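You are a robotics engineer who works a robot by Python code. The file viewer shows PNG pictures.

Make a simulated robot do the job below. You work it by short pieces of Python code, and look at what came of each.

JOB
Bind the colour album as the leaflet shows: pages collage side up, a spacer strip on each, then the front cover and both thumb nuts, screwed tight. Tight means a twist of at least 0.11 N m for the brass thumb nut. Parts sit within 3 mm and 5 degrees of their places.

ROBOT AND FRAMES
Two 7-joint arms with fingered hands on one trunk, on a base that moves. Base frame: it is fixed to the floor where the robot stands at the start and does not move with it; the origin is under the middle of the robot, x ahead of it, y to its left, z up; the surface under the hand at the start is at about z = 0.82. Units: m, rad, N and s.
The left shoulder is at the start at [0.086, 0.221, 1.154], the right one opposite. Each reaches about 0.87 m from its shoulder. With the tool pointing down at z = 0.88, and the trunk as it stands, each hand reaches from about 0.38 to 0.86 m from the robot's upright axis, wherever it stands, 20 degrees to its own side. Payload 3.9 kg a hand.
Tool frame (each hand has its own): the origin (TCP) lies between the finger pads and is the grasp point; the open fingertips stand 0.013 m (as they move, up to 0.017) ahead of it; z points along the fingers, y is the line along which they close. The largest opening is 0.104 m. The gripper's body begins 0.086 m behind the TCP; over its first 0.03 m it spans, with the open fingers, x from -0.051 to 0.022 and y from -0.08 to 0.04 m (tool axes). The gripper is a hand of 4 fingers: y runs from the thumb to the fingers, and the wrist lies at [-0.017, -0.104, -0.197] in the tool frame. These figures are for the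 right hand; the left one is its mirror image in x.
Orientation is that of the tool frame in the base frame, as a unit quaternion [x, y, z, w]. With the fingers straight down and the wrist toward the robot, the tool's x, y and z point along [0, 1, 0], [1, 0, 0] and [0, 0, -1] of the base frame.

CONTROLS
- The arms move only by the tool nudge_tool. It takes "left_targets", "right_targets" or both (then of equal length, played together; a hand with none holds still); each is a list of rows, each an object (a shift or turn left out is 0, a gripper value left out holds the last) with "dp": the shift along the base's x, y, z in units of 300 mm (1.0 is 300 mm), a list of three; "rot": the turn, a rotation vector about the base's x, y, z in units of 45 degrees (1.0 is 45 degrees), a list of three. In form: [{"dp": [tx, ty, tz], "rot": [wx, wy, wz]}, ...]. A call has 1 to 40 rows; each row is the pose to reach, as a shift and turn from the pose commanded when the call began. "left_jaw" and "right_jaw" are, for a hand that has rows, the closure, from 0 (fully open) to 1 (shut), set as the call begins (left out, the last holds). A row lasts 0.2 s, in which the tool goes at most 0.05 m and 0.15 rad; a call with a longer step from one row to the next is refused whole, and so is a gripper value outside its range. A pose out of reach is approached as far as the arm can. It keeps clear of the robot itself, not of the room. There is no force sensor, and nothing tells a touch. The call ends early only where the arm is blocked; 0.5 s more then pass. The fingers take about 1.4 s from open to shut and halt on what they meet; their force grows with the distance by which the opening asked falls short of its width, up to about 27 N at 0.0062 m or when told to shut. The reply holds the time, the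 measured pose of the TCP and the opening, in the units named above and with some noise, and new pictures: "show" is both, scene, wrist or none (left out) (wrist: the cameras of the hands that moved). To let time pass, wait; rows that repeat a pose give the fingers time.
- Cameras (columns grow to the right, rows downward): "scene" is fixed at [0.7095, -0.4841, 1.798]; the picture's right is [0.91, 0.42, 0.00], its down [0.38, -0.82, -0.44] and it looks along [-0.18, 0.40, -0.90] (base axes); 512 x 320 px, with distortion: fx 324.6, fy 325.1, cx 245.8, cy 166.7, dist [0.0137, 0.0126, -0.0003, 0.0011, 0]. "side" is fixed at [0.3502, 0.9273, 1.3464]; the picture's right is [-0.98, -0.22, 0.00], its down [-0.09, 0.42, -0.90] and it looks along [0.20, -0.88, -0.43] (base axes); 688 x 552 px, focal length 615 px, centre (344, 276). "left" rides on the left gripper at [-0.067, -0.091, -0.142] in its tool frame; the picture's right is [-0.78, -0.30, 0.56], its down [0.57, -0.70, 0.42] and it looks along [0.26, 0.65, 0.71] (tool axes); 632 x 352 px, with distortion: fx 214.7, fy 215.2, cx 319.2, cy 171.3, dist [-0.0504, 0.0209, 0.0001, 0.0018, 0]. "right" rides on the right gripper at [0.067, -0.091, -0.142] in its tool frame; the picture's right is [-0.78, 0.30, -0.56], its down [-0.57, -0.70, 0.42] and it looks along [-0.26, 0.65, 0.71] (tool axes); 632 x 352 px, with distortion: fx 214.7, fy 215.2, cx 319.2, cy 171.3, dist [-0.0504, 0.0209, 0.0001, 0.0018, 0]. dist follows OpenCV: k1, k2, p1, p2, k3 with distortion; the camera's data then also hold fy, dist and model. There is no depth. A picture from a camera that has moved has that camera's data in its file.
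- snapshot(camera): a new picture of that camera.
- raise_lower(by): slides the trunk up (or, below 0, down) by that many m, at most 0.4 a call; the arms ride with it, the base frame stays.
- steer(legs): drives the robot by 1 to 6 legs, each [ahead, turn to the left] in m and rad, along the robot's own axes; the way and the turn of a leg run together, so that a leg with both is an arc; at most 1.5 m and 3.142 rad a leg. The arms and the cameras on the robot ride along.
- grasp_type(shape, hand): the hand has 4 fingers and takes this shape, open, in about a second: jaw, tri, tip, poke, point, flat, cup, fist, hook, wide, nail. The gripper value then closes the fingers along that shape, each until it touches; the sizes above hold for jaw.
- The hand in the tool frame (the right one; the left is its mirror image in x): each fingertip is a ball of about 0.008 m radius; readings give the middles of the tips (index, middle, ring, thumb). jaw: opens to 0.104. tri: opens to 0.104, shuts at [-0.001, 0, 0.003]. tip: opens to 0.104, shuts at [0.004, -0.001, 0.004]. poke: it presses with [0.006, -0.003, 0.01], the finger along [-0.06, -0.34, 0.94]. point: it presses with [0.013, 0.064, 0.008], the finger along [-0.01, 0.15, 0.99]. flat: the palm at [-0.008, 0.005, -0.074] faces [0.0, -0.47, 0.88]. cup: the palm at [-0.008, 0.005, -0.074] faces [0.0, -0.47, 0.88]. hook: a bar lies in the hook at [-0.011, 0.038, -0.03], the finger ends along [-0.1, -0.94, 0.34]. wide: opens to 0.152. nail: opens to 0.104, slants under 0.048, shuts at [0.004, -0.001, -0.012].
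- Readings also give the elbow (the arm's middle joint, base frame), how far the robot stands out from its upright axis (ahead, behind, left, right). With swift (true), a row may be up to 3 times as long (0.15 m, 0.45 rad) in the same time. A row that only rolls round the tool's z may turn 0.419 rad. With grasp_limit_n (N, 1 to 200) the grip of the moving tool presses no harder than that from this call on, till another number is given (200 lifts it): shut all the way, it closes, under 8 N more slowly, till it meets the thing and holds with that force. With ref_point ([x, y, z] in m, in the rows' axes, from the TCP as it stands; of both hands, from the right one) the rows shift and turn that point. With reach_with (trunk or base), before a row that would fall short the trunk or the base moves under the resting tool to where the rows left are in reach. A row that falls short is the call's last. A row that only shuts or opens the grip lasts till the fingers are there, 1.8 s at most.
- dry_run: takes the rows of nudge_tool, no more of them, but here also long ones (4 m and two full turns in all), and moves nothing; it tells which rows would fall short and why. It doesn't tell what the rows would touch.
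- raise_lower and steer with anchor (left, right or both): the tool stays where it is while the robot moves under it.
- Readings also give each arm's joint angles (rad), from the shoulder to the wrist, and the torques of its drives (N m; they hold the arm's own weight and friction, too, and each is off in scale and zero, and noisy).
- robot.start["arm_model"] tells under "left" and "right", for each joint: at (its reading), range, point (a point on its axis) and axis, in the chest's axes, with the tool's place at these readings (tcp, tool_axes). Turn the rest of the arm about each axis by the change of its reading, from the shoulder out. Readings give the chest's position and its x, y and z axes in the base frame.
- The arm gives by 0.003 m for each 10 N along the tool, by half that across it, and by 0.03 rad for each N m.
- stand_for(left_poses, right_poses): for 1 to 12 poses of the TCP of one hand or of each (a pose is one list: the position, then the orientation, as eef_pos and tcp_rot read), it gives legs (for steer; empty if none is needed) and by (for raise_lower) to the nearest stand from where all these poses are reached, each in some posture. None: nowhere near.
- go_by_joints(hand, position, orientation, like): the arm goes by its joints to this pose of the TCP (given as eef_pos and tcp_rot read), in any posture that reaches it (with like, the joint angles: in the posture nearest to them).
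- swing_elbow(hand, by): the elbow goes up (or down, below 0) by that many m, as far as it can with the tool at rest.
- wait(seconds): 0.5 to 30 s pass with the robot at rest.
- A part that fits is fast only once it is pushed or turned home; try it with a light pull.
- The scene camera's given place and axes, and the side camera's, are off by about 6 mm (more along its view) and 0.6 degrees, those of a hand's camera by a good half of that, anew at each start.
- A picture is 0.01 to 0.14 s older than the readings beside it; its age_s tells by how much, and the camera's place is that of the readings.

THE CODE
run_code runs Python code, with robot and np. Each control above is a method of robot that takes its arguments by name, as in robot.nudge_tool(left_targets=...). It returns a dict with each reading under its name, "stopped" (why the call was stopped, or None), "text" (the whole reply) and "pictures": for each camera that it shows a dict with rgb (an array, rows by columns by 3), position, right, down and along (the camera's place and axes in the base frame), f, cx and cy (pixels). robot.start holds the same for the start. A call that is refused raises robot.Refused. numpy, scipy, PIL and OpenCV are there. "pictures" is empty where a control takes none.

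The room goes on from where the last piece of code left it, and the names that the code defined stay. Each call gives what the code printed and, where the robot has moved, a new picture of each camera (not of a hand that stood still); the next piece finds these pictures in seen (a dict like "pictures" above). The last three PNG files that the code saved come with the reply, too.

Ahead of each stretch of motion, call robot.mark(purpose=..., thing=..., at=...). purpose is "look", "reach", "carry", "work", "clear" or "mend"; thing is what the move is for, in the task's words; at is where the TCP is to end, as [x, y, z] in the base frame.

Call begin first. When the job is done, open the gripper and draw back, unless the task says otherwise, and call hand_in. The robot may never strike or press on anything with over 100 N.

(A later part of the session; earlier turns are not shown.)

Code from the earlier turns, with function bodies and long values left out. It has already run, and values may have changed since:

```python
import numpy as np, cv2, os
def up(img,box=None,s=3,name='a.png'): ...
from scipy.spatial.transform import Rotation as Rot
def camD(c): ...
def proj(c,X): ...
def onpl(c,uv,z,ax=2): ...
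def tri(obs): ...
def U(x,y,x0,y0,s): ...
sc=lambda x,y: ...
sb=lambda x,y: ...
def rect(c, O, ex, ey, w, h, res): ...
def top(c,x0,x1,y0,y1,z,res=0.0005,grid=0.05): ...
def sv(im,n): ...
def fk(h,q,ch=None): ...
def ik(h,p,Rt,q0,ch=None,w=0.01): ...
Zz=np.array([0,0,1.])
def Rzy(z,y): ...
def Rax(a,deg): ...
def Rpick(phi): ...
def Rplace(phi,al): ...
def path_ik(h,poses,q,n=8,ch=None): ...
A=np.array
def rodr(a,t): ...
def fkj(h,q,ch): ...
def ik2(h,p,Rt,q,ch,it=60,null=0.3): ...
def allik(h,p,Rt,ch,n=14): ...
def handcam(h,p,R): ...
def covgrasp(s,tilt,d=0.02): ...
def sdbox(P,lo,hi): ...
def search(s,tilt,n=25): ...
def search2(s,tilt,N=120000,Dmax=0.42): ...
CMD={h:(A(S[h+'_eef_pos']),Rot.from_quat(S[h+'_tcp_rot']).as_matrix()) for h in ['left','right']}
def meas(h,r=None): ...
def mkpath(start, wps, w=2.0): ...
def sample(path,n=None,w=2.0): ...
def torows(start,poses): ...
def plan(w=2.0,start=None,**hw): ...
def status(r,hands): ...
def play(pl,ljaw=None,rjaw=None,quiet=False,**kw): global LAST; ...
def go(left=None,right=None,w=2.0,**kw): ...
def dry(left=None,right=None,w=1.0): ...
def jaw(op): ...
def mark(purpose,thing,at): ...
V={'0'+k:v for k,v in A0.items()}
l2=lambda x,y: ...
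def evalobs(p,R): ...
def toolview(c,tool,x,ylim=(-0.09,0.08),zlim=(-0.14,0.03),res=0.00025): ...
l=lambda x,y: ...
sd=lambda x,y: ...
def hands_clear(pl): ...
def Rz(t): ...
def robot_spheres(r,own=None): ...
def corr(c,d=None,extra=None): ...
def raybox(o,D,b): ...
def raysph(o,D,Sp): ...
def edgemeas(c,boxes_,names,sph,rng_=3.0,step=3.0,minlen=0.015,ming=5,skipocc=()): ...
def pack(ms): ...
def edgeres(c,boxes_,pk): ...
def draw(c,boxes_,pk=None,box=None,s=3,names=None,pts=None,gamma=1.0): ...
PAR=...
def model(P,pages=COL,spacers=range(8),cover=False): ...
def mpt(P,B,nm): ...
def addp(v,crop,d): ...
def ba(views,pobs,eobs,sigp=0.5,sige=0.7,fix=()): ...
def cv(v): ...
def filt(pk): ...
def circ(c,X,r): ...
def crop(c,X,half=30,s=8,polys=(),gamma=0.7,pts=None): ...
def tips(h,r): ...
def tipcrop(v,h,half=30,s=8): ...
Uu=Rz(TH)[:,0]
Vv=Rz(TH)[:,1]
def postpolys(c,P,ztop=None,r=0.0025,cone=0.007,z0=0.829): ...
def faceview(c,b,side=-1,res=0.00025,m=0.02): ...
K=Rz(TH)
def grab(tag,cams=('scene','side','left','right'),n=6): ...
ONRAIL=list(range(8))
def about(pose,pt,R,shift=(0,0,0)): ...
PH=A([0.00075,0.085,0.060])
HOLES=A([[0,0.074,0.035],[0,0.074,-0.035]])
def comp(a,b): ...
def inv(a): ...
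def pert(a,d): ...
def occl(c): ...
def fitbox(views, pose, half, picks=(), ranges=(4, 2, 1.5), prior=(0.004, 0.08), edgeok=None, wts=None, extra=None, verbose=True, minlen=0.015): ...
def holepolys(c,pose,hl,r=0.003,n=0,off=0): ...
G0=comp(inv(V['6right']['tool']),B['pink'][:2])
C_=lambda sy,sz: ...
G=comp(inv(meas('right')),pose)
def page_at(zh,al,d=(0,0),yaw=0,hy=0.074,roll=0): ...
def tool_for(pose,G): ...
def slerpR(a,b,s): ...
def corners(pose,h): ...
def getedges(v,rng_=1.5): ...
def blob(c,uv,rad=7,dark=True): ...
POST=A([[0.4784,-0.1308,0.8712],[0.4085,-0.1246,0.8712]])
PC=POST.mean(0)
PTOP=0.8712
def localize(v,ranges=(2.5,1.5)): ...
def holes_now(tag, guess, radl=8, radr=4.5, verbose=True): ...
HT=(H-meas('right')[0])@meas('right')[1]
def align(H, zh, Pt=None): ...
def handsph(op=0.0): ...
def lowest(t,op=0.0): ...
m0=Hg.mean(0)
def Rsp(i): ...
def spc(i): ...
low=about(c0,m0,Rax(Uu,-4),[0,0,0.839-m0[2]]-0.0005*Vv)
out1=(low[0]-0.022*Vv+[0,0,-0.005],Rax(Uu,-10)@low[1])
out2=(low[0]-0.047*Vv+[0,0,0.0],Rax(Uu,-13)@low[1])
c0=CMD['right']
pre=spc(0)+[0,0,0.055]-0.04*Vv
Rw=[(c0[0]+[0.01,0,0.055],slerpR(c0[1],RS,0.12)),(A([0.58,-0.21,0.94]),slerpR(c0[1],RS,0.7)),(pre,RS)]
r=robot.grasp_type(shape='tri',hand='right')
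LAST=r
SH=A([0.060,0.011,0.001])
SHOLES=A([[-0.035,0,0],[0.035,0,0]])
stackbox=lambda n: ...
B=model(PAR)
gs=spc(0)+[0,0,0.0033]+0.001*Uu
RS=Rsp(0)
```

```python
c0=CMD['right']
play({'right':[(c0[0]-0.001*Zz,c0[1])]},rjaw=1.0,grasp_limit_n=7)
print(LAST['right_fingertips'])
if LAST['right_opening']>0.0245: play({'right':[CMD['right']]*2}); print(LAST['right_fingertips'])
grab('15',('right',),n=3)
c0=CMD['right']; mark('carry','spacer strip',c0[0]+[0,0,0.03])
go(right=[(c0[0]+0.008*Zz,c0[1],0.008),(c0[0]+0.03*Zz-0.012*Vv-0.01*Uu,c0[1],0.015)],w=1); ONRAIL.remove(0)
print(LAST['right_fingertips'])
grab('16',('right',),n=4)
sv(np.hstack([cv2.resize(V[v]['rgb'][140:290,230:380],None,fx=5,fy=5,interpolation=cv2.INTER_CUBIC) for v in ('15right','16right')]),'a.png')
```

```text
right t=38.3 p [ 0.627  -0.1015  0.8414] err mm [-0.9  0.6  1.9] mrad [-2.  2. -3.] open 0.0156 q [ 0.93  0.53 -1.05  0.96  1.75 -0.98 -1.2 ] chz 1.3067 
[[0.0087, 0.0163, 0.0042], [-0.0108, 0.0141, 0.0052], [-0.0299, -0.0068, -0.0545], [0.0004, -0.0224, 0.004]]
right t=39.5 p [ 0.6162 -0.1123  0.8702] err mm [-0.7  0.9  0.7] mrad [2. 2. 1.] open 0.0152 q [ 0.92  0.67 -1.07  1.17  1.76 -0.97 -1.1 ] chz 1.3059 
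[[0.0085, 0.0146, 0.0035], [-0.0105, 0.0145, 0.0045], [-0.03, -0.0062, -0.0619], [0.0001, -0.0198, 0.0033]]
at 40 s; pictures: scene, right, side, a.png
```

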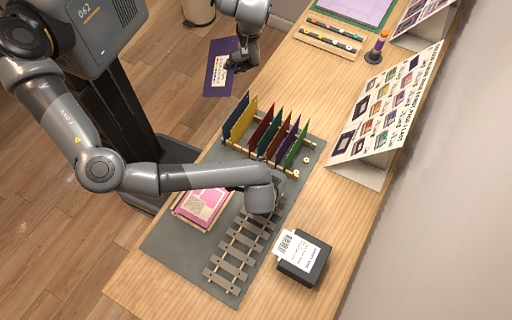

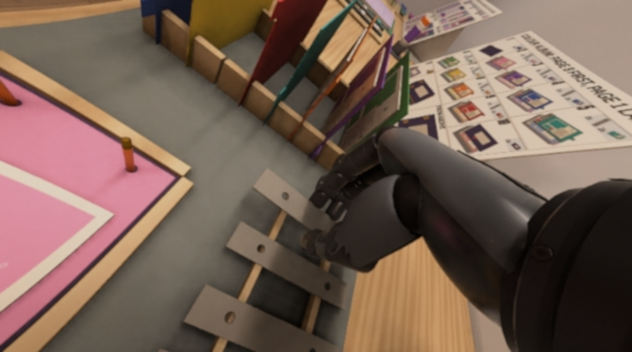

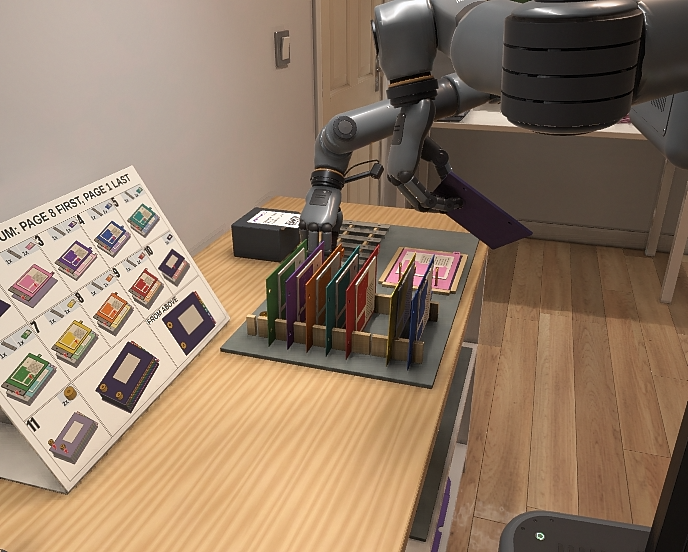

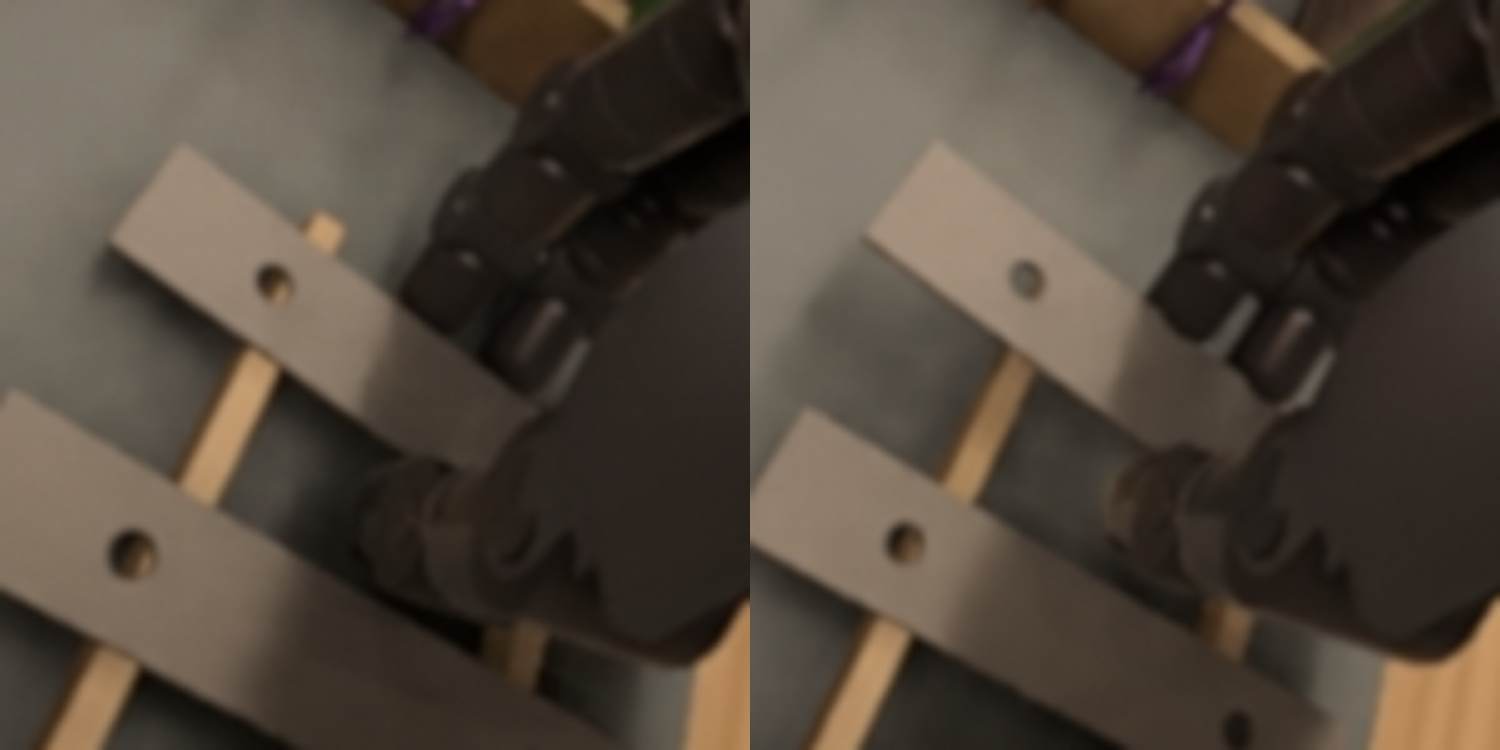

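```python
GS=(A([0.0005,-0.0025,0.004]),Rsp(0).T@Rz(PAR['sa0']))
def sp_at(z): return (A([PC[0],PC[1],z]),K)
hs=tool_for(sp_at(PTOP+0.009),GS); c0=CMD['right']
mark('carry','spacer strip',hs[0])
go(right=[(A([c0[0][0]-0.03,c0[0][1]-0.006,0.895]),hs[1],0.03),(hs[0]+[0,0,0.011],hs[1],0.04),(*hs,0.01)],w=2)
print(LAST['right_fingertips'])
grab('17')
sp=comp(meas('right'),GS)
for v in ('17left','17right','17side','17scene'): V[v]['occ']={'stack':stackbox(1),'obj':(*sp,SH+0.003)}
print(localize('17left')*1e3,localize('17right')*1e3)
Hs=sp[0]+SHOLES@sp[1].T
def spview(tag,sp):
    Hs=sp[0]+SHOLES@sp[1].T; ims=[]
    for cam,hf,s_ in [('left',70,5),('right',70,5),('side',35,10),('scene',25,14)]:
        c=cv(tag+cam); ims.append(crop(c,POST.mean(0),hf,s_,holepolys(c,sp,SHOLES,0.003,2,0.001)+[proj(c,sp[0]+(A([[1,1,1],[1,-1,1],[-1,-1,1],[-1,1,1],[1,1,1]])*SH)@sp[1].T)],pts=POST))
    return np.vstack([np.hstack(ims[:2]),np.hstack(ims[2:])])
sv(spview('17',sp),'a.png')
```

```text
right t=41.4 p [ 0.4421 -0.124   0.885 ] err mm [-2.1  1.3  0.8] mrad [ 2.  2. -0.] open 0.0152 q [ 0.65  1.15 -1.15  2.04  1.48 -0.72 -0.67] chz 1.3064 
[[0.0085, 0.0146, 0.0035], [-0.0105, 0.0145, 0.0045], [-0.0302, -0.0047, -0.0636], [0.0001, -0.0198, 0.0033]]
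[ 0.1376  0.4359 -0.4882 -1.0147 -0.2821  1.8153] [-0.8726  0.0102  0.3781  1.4507 -0.2677  2.5736]
at 41 s; pictures: scene, right, side, a.png
```

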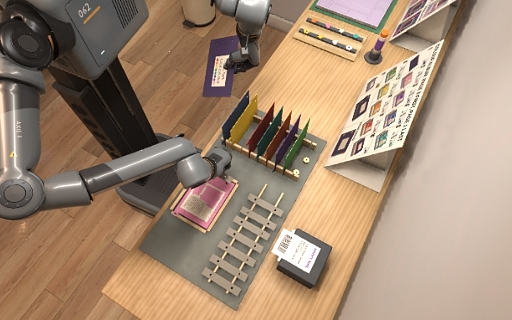

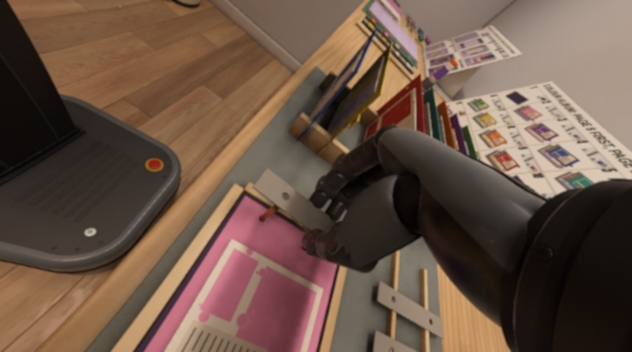

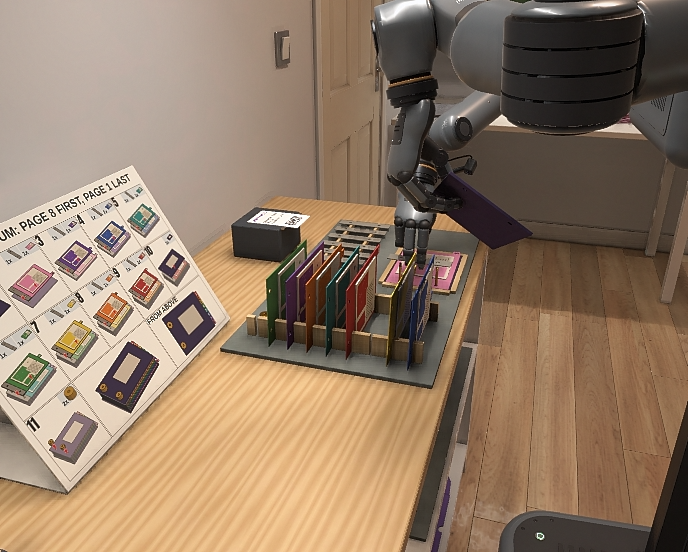

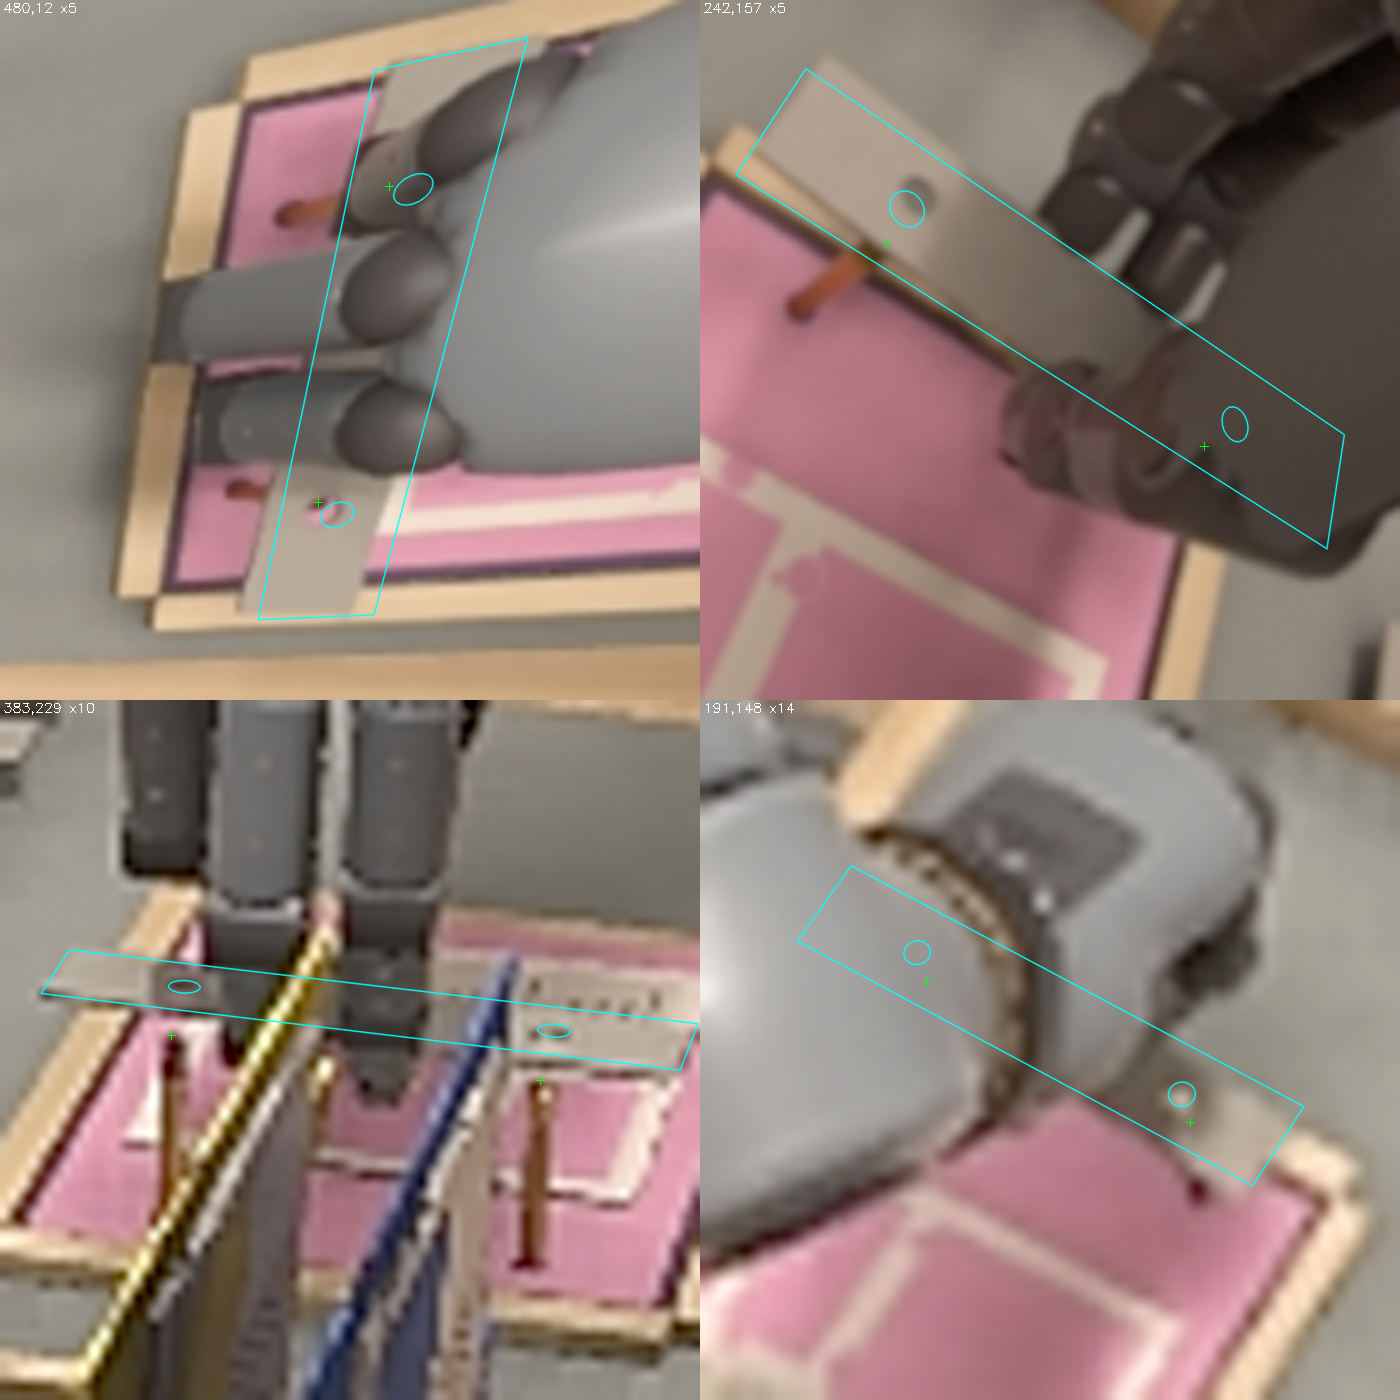

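```python
Sc=lambda sx,sy:A([sx*SH[0],sy*SH[1],0.0007])
picks=[('17left',Sc(-1,1),U(237,612,480,12,5)),('17left',Sc(-1,-1),U(355,612,480,12,5)),('17left',Sc(1,1),U(390,62,480,12,5)),('17left',Sc(1,-1),U(545,37,480,12,5)),('17left',SHOLES[0],U(322,513,480,12,5)),
 ('17right',Sc(-1,1),U(127,56,242,157,5)),('17right',Sc(-1,-1),U(52,150,242,157,5)),('17right',SHOLES[0],U(218,194,242,157,5))]
spA,E=fitbox(['17left','17right'],sp,SH,picks,ranges=())
def rel(sp): Hs=sp[0]+SHOLES[::-1]@sp[1].T; return ((Hs-POST)@K*1e3).round(2).tolist(),np.degrees(Rot.from_matrix(K.T@sp[1]).as_rotvec()).round(1)
print(rel(spA))
spB,E=fitbox(['17left','17right'],spA,SH,picks,ranges=(1.5,1.2)); print(rel(spB))
spC,E=fitbox(['17left','17right'],spA,SH,(),ranges=(1.5,1.2)); print(rel(spC))
sv(np.hstack([draw(cv('17left'),{'obj':(*spB,SH)},E['17left'],box=(500,5,610,145),s=7),draw(cv('17right'),{'obj':(*spB,SH)},E['17right'],box=(240,140,350,280),s=7,gamma=0.7)]),'a.png')
```

```text
{} [[0.3, 0.6], [-0.4, 0.7], [-0.1, -0.1], [-0.1, -0.6], [-0.1, -0.2], [-0.1, -0.5], [0.4, -0.0], [-0.3, 0.8]]
([[-1.66, -0.36, 9.18], [-1.34, 3.9, 10.53]], array([-1.4,  1.1, -3.4]))
{'17left': (35, 0.42), '17right': (46, 0.17)} [[0.2, 0.5], [-0.5, 0.6], [-0.1, -0.1], [-0.1, -0.6], [-0.2, -0.2], [-0.1, -0.3], [0.4, 0.1], [-0.3, 0.9]]
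([[-1.59, -0.41, 9.02], [-1.27, 3.91, 10.34]], array([-1.5,  1.1, -3.4]))
{'17left': (35, 0.1), '17right': (47, 0.27)} []
([[-1.31, 0.6, 9.74], [-1.04, 4.27, 10.12]], array([-2.6,  0.4, -2.9]))
at 41 s; pictures: a.png
```

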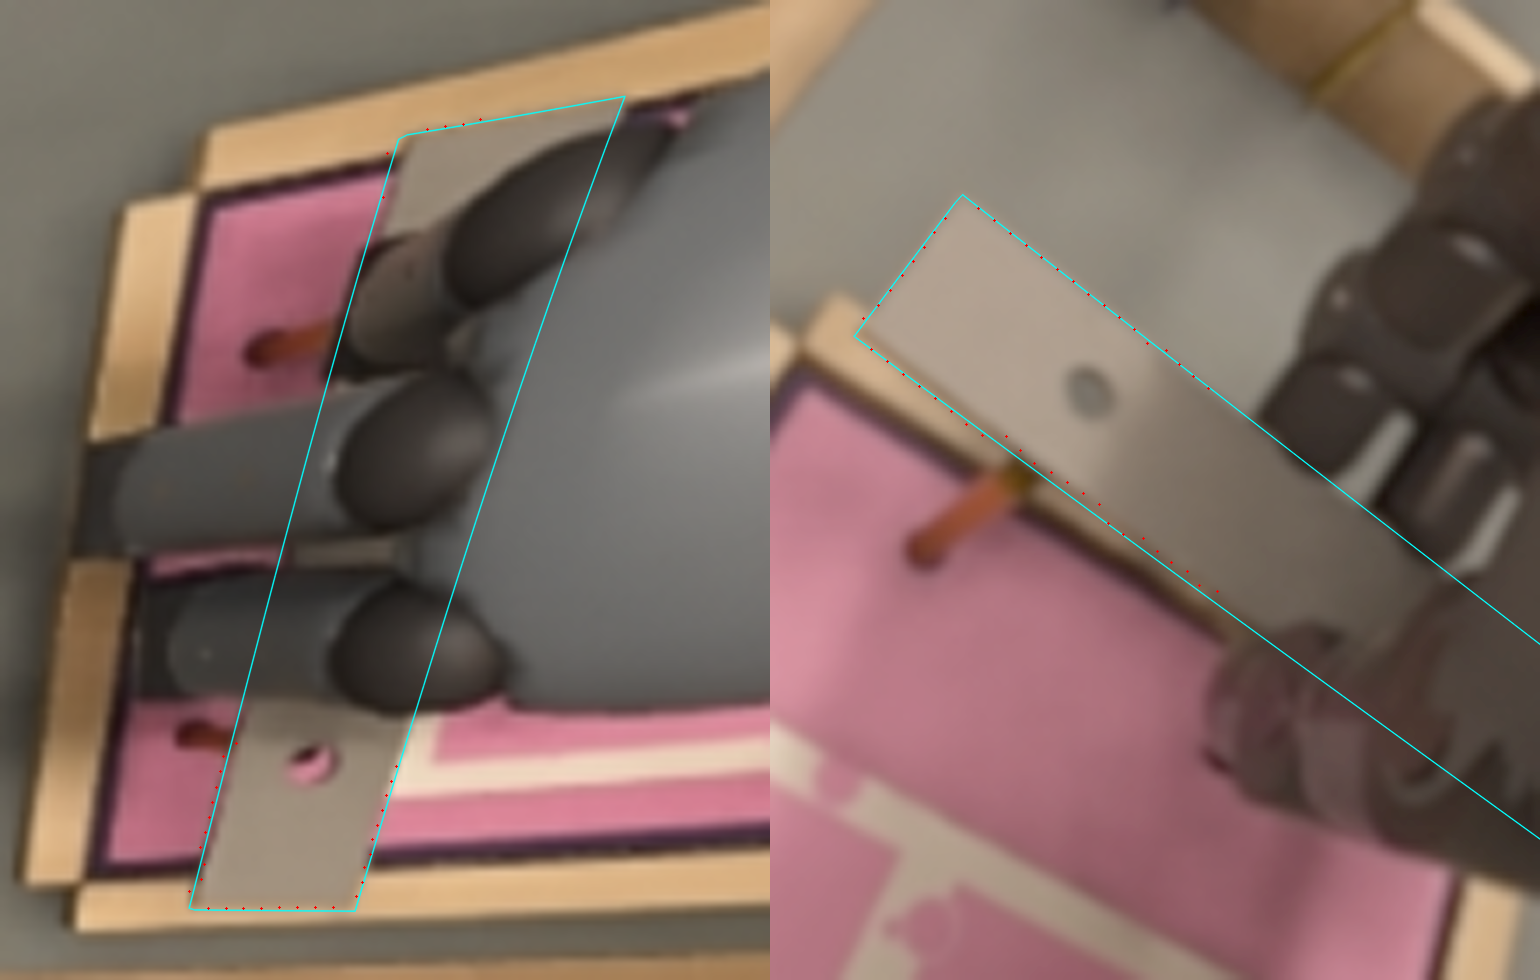

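```python
spM=((spB[0]*2+spC[0])/3,slerpR(spB[1],spC[1],1/3))
GS=comp(inv(meas('right')),spM); print(GS)
H=spM[0]+SHOLES[::-1]@spM[1].T
t1=align(H,PTOP+0.003)
go(right=[(*t1,0.005,0.04)],w=1)
grab('18',('left','right','side','scene'))
sp=comp(meas('right'),GS); print(rel(sp))
for v in ('18left','18right'): V[v]['occ']={'stack':stackbox(1),'obj':(*sp,SH+0.003)}; print(localize(v)*1e3)
sp2,E=fitbox(['18left','18right'],sp,SH,(),ranges=(2,1.2),prior=(0.001,0.015)); print(rel(sp2))
sv(spview('18',sp2),'a.png')
```

```text
(array([-0.0003, -0.0016,  0.004 ]), array([[-0.9983, -0.0567, -0.0141],
       [-0.0571,  0.9978,  0.0336],
       [ 0.0122,  0.0343, -0.9993]]))
right t=42.4 p [ 0.4438 -0.1262  0.8772] err mm [-1.5  1.  -0.3] mrad [ 3.  2. -3.] open 0.0152 q [ 0.65  1.13 -1.15  2.    1.52 -0.74 -0.77] chz 1.3064 
([[0.6, -0.13, 1.95], [0.78, 0.06, 1.98]], array([-1.8,  0. , -0.1]))
[ 0.0421  0.4981 -0.6768 -0.8721  0.0191  1.5773]
[-0.1873  0.3558  0.6668  1.2201  0.8747  2.3025]
{'18left': (33, 0.13), '18right': (47, 0.37)} []
([[0.42, 0.14, 2.59], [0.6, 0.42, 2.18]], array([-2.8, -0.3, -0.2]))
at 42 s; pictures: scene, right, side, a.png
```

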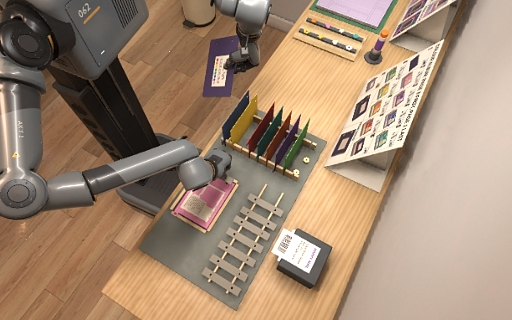

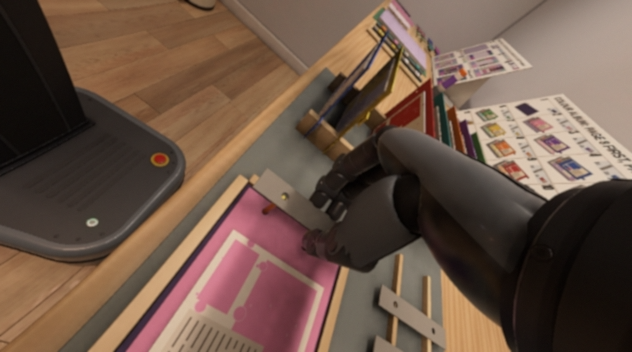

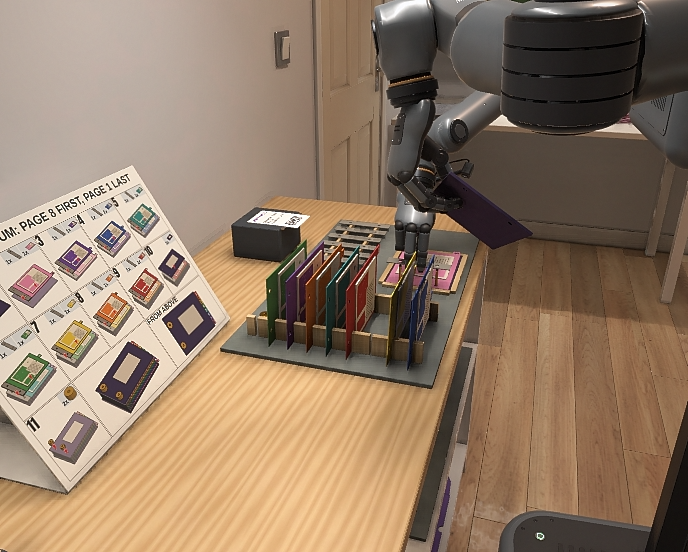

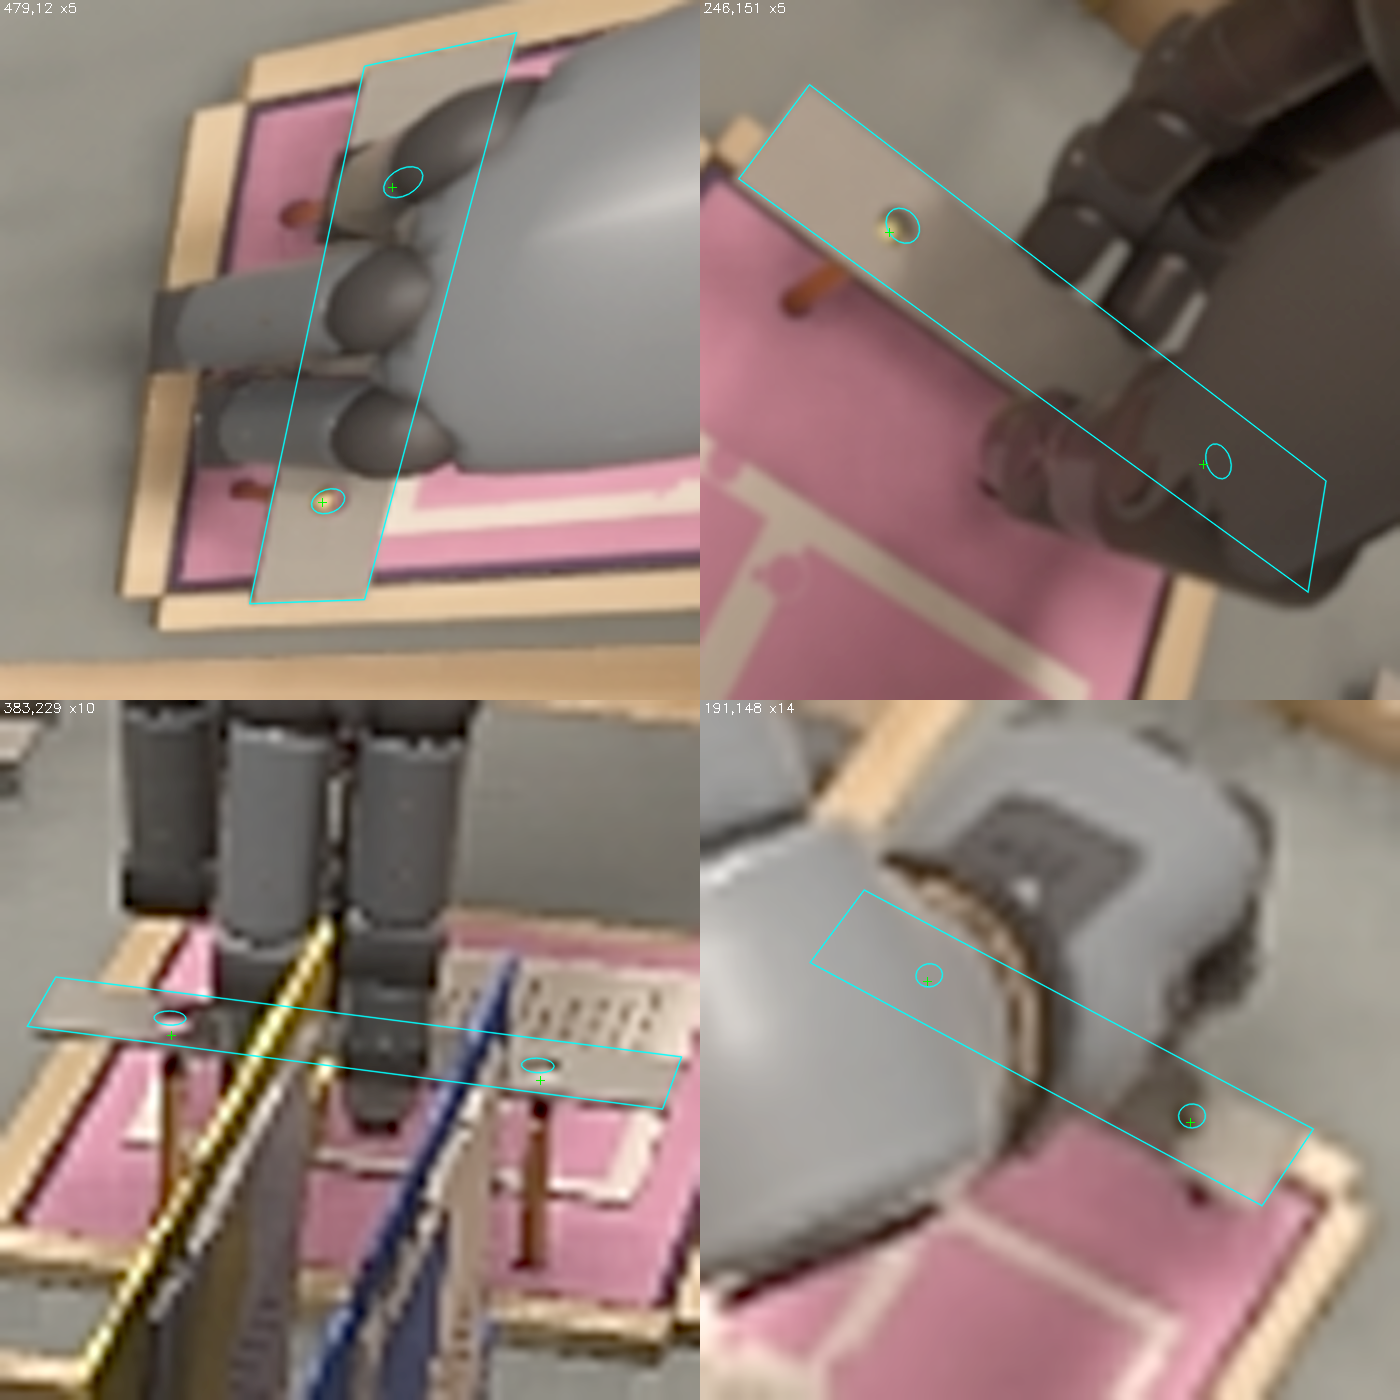

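```python
c0=CMD['right']
go(right=[(c0[0]-0.0004*Uu-0.003*Zz,c0[1],0.003),(c0[0]-0.0004*Uu-0.011*Zz,c0[1],0.005)],w=1)
print(LAST['right_fingertips'])
grab('19',n=4)
sp=comp(meas('right'),GS); print(rel(sp)); sv(spview('19',sp),'a.png')
```

```text
right t=43.5 p [ 0.4439 -0.1267  0.8668] err mm [-1.   0.5  0.3] mrad [ 3.  2. -3.] open 0.0152 q [ 0.64  1.12 -1.16  1.98  1.51 -0.73 -0.78] chz 1.3068 
[[0.0085, 0.0146, 0.0035], [-0.0105, 0.0145, 0.0045], [-0.0302, -0.0047, -0.0636], [0.0001, -0.0198, 0.0033]]
([[0.75, -0.61, -8.45], [0.92, -0.43, -8.42]], array([-1.8,  0. , -0.1]))
at 43 s; pictures: scene, right, side, a.png
```

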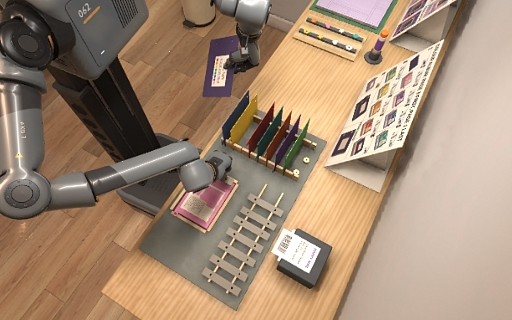

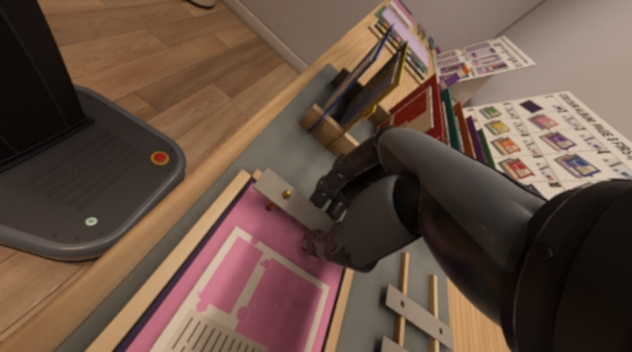

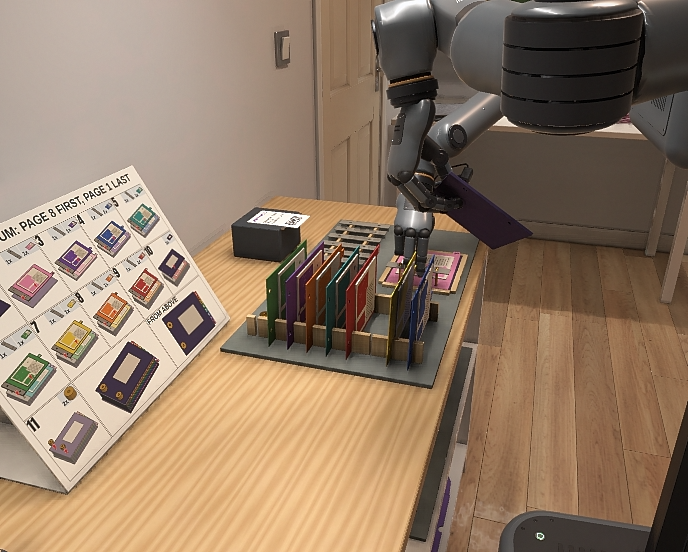

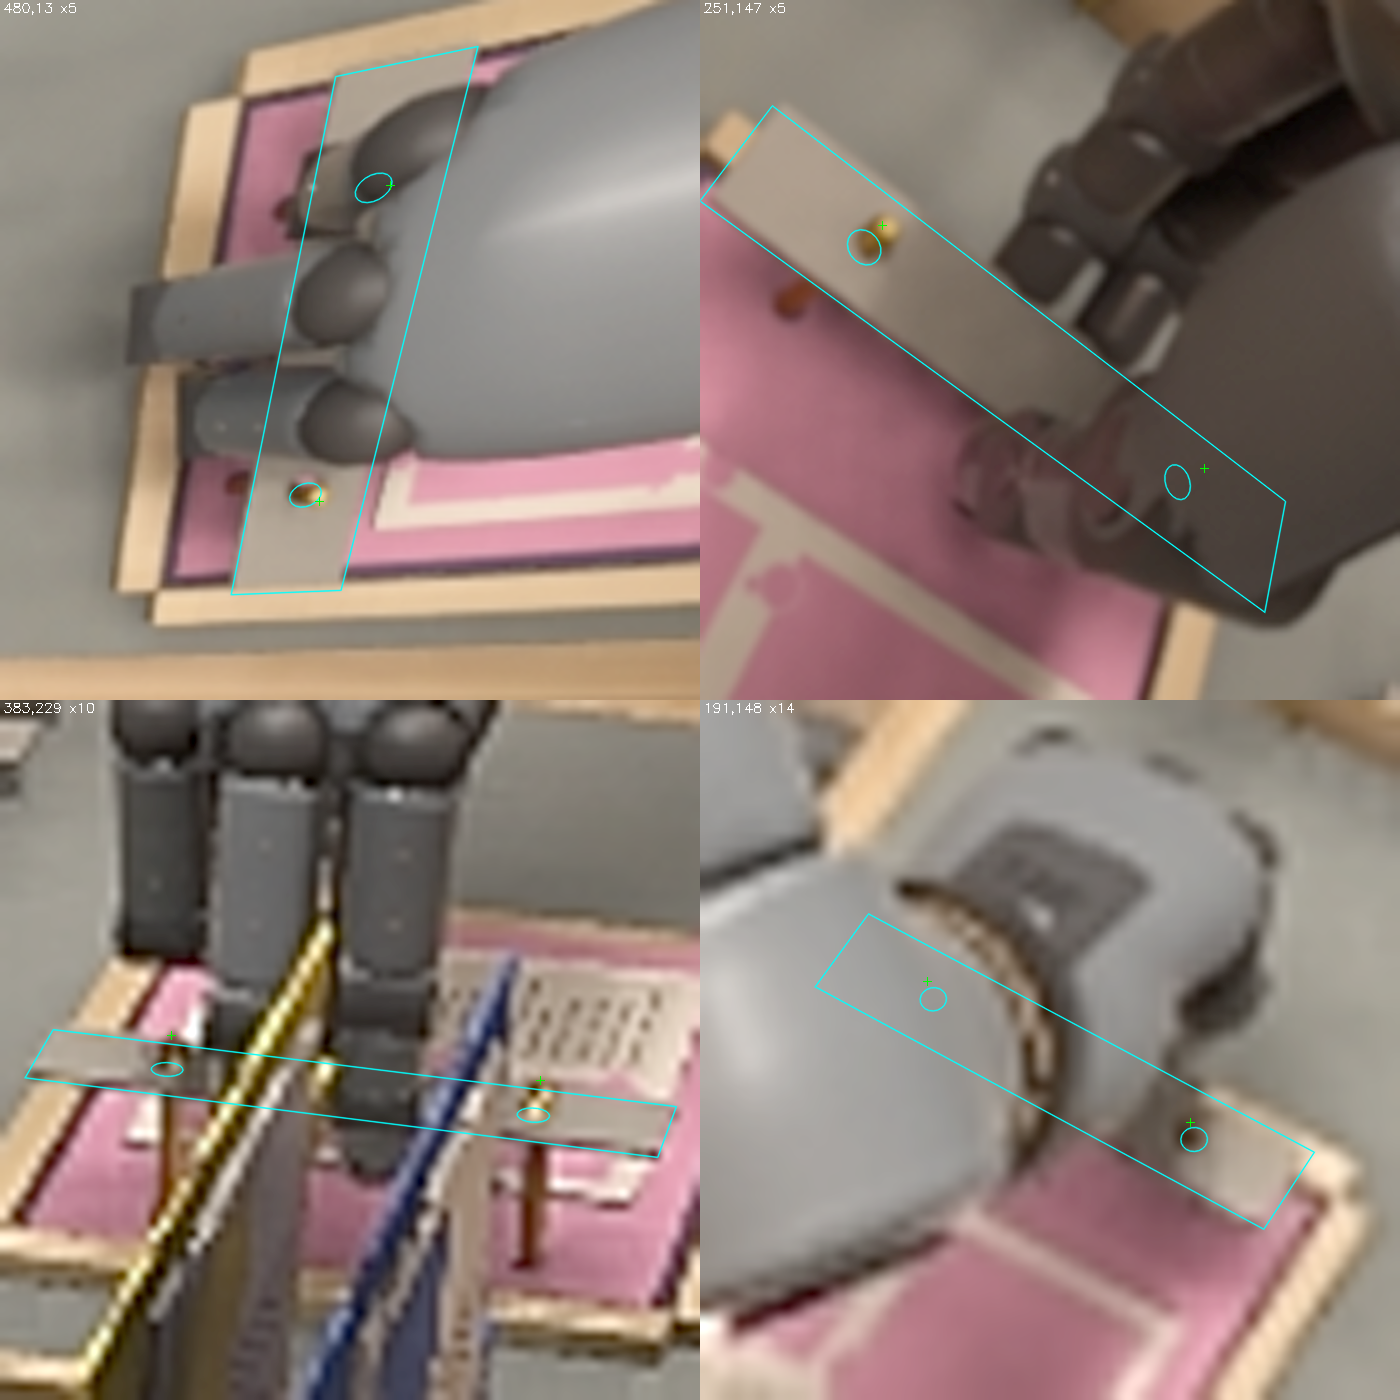

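```python
# in-hand prior of a page from the pink hover
p8=comp(V['9right']['tool'],G)
H9=A([tri([(cv('9left'),blob(V['9left'],proj(cv('9left'),h)[0],8)),(cv('9right'),blob(V['9right'],proj(cv('9right'),h)[0],4.5))])[0] for h in V['9right']['tool'][0]+HT@V['9right']['tool'][1].T])
p9,E=fitbox(['9right','9left'],p8,PH,(),ranges=(4,2,1.5)); print(p9[0]+HOLES@p9[1].T-H9)
G9=comp(inv(V['9right']['tool']),p9); print(np.degrees(Rot.from_matrix(G9[1]@G0[1].T).as_rotvec()),inv(G9)[0])
c0=CMD['right']; t=(c0[0]-0.0006*Uu+0.0005*Vv,c0[1]); t[0][2]=0.8505
mark('carry','spacer strip',t[0])
go(right=[(*t,0.008)],w=1)
mark('clear','spacer strip',t[0]+[0,0,0.045])
play({'right':[CMD['right']]},rjaw=jaw(0.031))
go(right=[(t[0]+[0,0,0.045],t[1],0.025)],w=1)
grab('20',('left','right'),n=4)
sv(np.hstack([crop(cv('20left'),POST.mean(0)-0.03*Zz,70,5),crop(cv('20right'),POST.mean(0)-0.03*Zz,70,5)]),'a.png')
```

```text
{'9right': (149, 0.15), '9left': (82, 0.1)} []
[[-0.0001  0.0002 -0.0007]
 [ 0.0001  0.0005 -0.0009]]
[ 5.9387 -0.7032  4.5   ] [-0.0019 -0.0766  0.0276]
right t=44.5 p [ 0.4439 -0.1256  0.8506] err mm [-0.4  1.   0.1] mrad [ 3.  2. -3.] open 0.0019 q [ 0.63  1.08 -1.17  1.94  1.5  -0.71 -0.8 ] chz 1.3067 
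right t=45.5 p [ 0.444  -0.1259  0.8508] err mm [-0.3  0.7  0.3] mrad [ 3.  2. -3.] open 0.0319 q [ 0.63  1.08 -1.17  1.94  1.5  -0.71 -0.8 ] chz 1.3067 
right t=46.7 p [ 0.4444 -0.1261  0.8959] err mm [0.1 0.5 0.4] mrad [1. 2. 1.] open 0.0315 q [ 0.68  1.16 -1.14  2.04  1.54 -0.75 -0.75] chz 1.3074
at 47 s; pictures: scene, right, side, a.png
```

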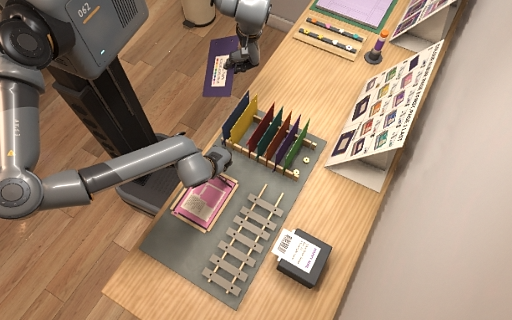

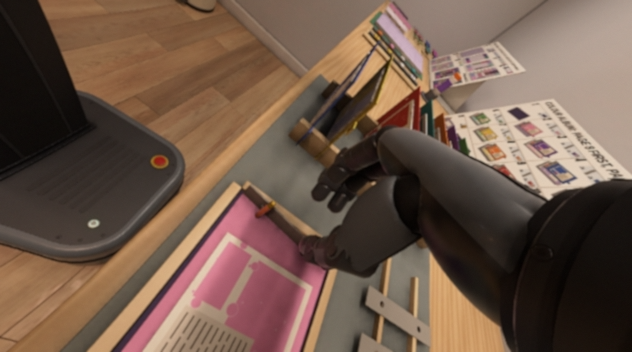

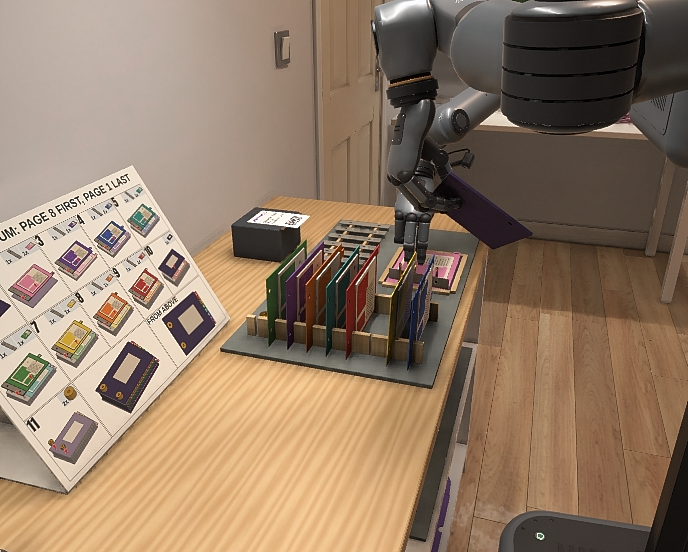

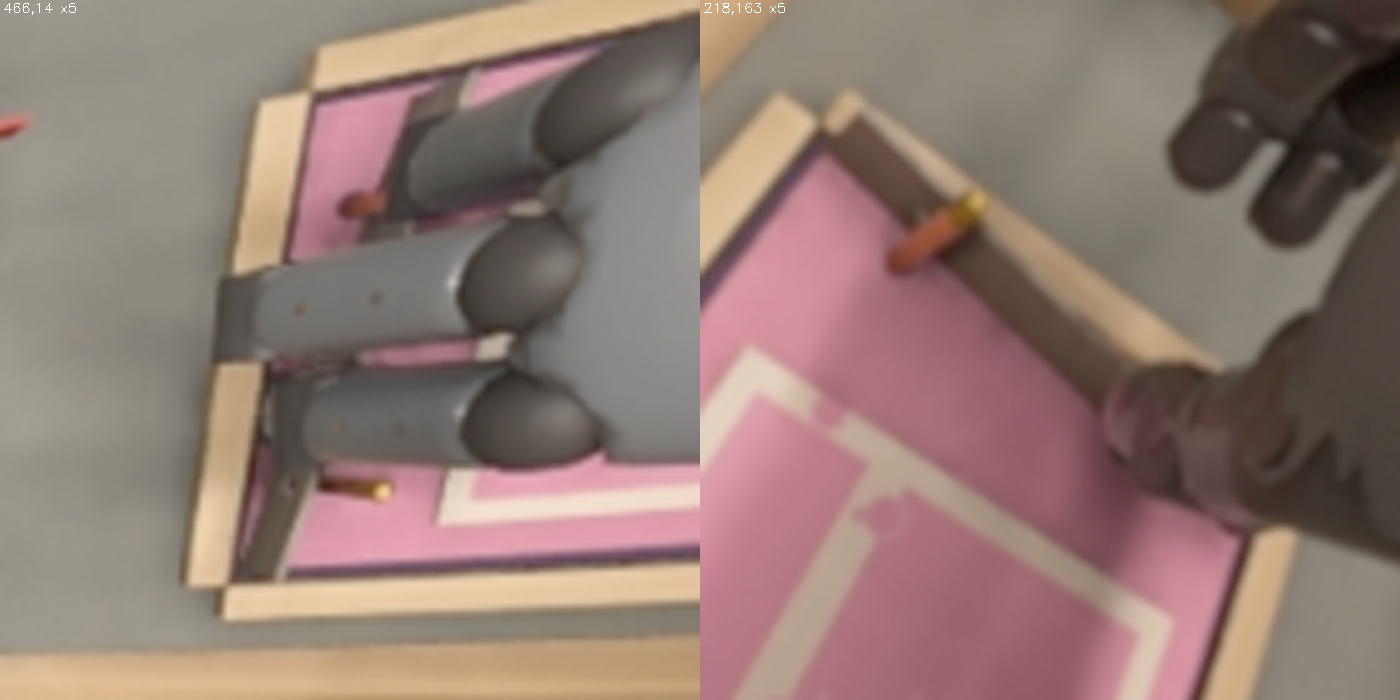

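```python
for v in ('19left','19right','20left','20right'): V[v]['occ']={'stack':stackbox(1),'obj':(*comp(V['19right']['tool'],GS),SH+0.003)}; print(localize(v)*1e3)
sp=comp(V['19right']['tool'],GS)
sp2,E=fitbox(['19left','19right'],sp,SH,(),ranges=(3,2,1.2),prior=(0.003,0.05)); print(rel(sp),rel(sp2))
grab('20',('side','scene'),n=6)
row=lambda tags,cam,X,hf,s_:np.hstack([crop(cv(t+cam),X,hf,s_) for t in tags])
sv(np.vstack([row(['18','19','20'],'side',POST.mean(0)-0.01*Zz,36,7),row(['18','19','20'],'scene',POST.mean(0)-0.01*Zz+0.03*Uu,18,14)]),'a.png')
sv(np.vstack([np.hstack([crop(cv('14right'),POST[0]-0.02*Zz,35,10,postpolys(cv('14right'),POST[0],r=0.002,cone=0.002)),crop(cv('12right'),POST[0]-0.02*Zz,35,10,postpolys(cv('12right'),POST[0],r=0.002,cone=0.002))]),np.hstack([crop(cv('19right'),POST[1]-0.005*Zz,25,14),crop(cv('19left'),POST[1]-0.005*Zz,25,14)])]),'b.png')
```

```text
[ 0.1198  0.404  -0.4826 -0.9716 -0.2819  1.8687]
[-0.4426 -0.3504 -0.3902  0.5038 -0.1295  1.7073]
[ 0.1341  0.4761 -0.4797 -1.0674 -0.4281  2.0079]
[-0.9357 -0.4633  0.1583 -0.4119  1.0378  2.6099]
{'19left': (30, 0.17), '19right': (47, 0.12)} []
([[0.75, -0.61, -8.45], [0.92, -0.43, -8.42]], array([-1.8,  0. , -0.1])) ([[1.0, -1.25, -5.11], [1.18, -0.5, -4.95]], array([-5.6,  0.2, -0.5]))
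at 47 s; pictures: a.png, b.png
```

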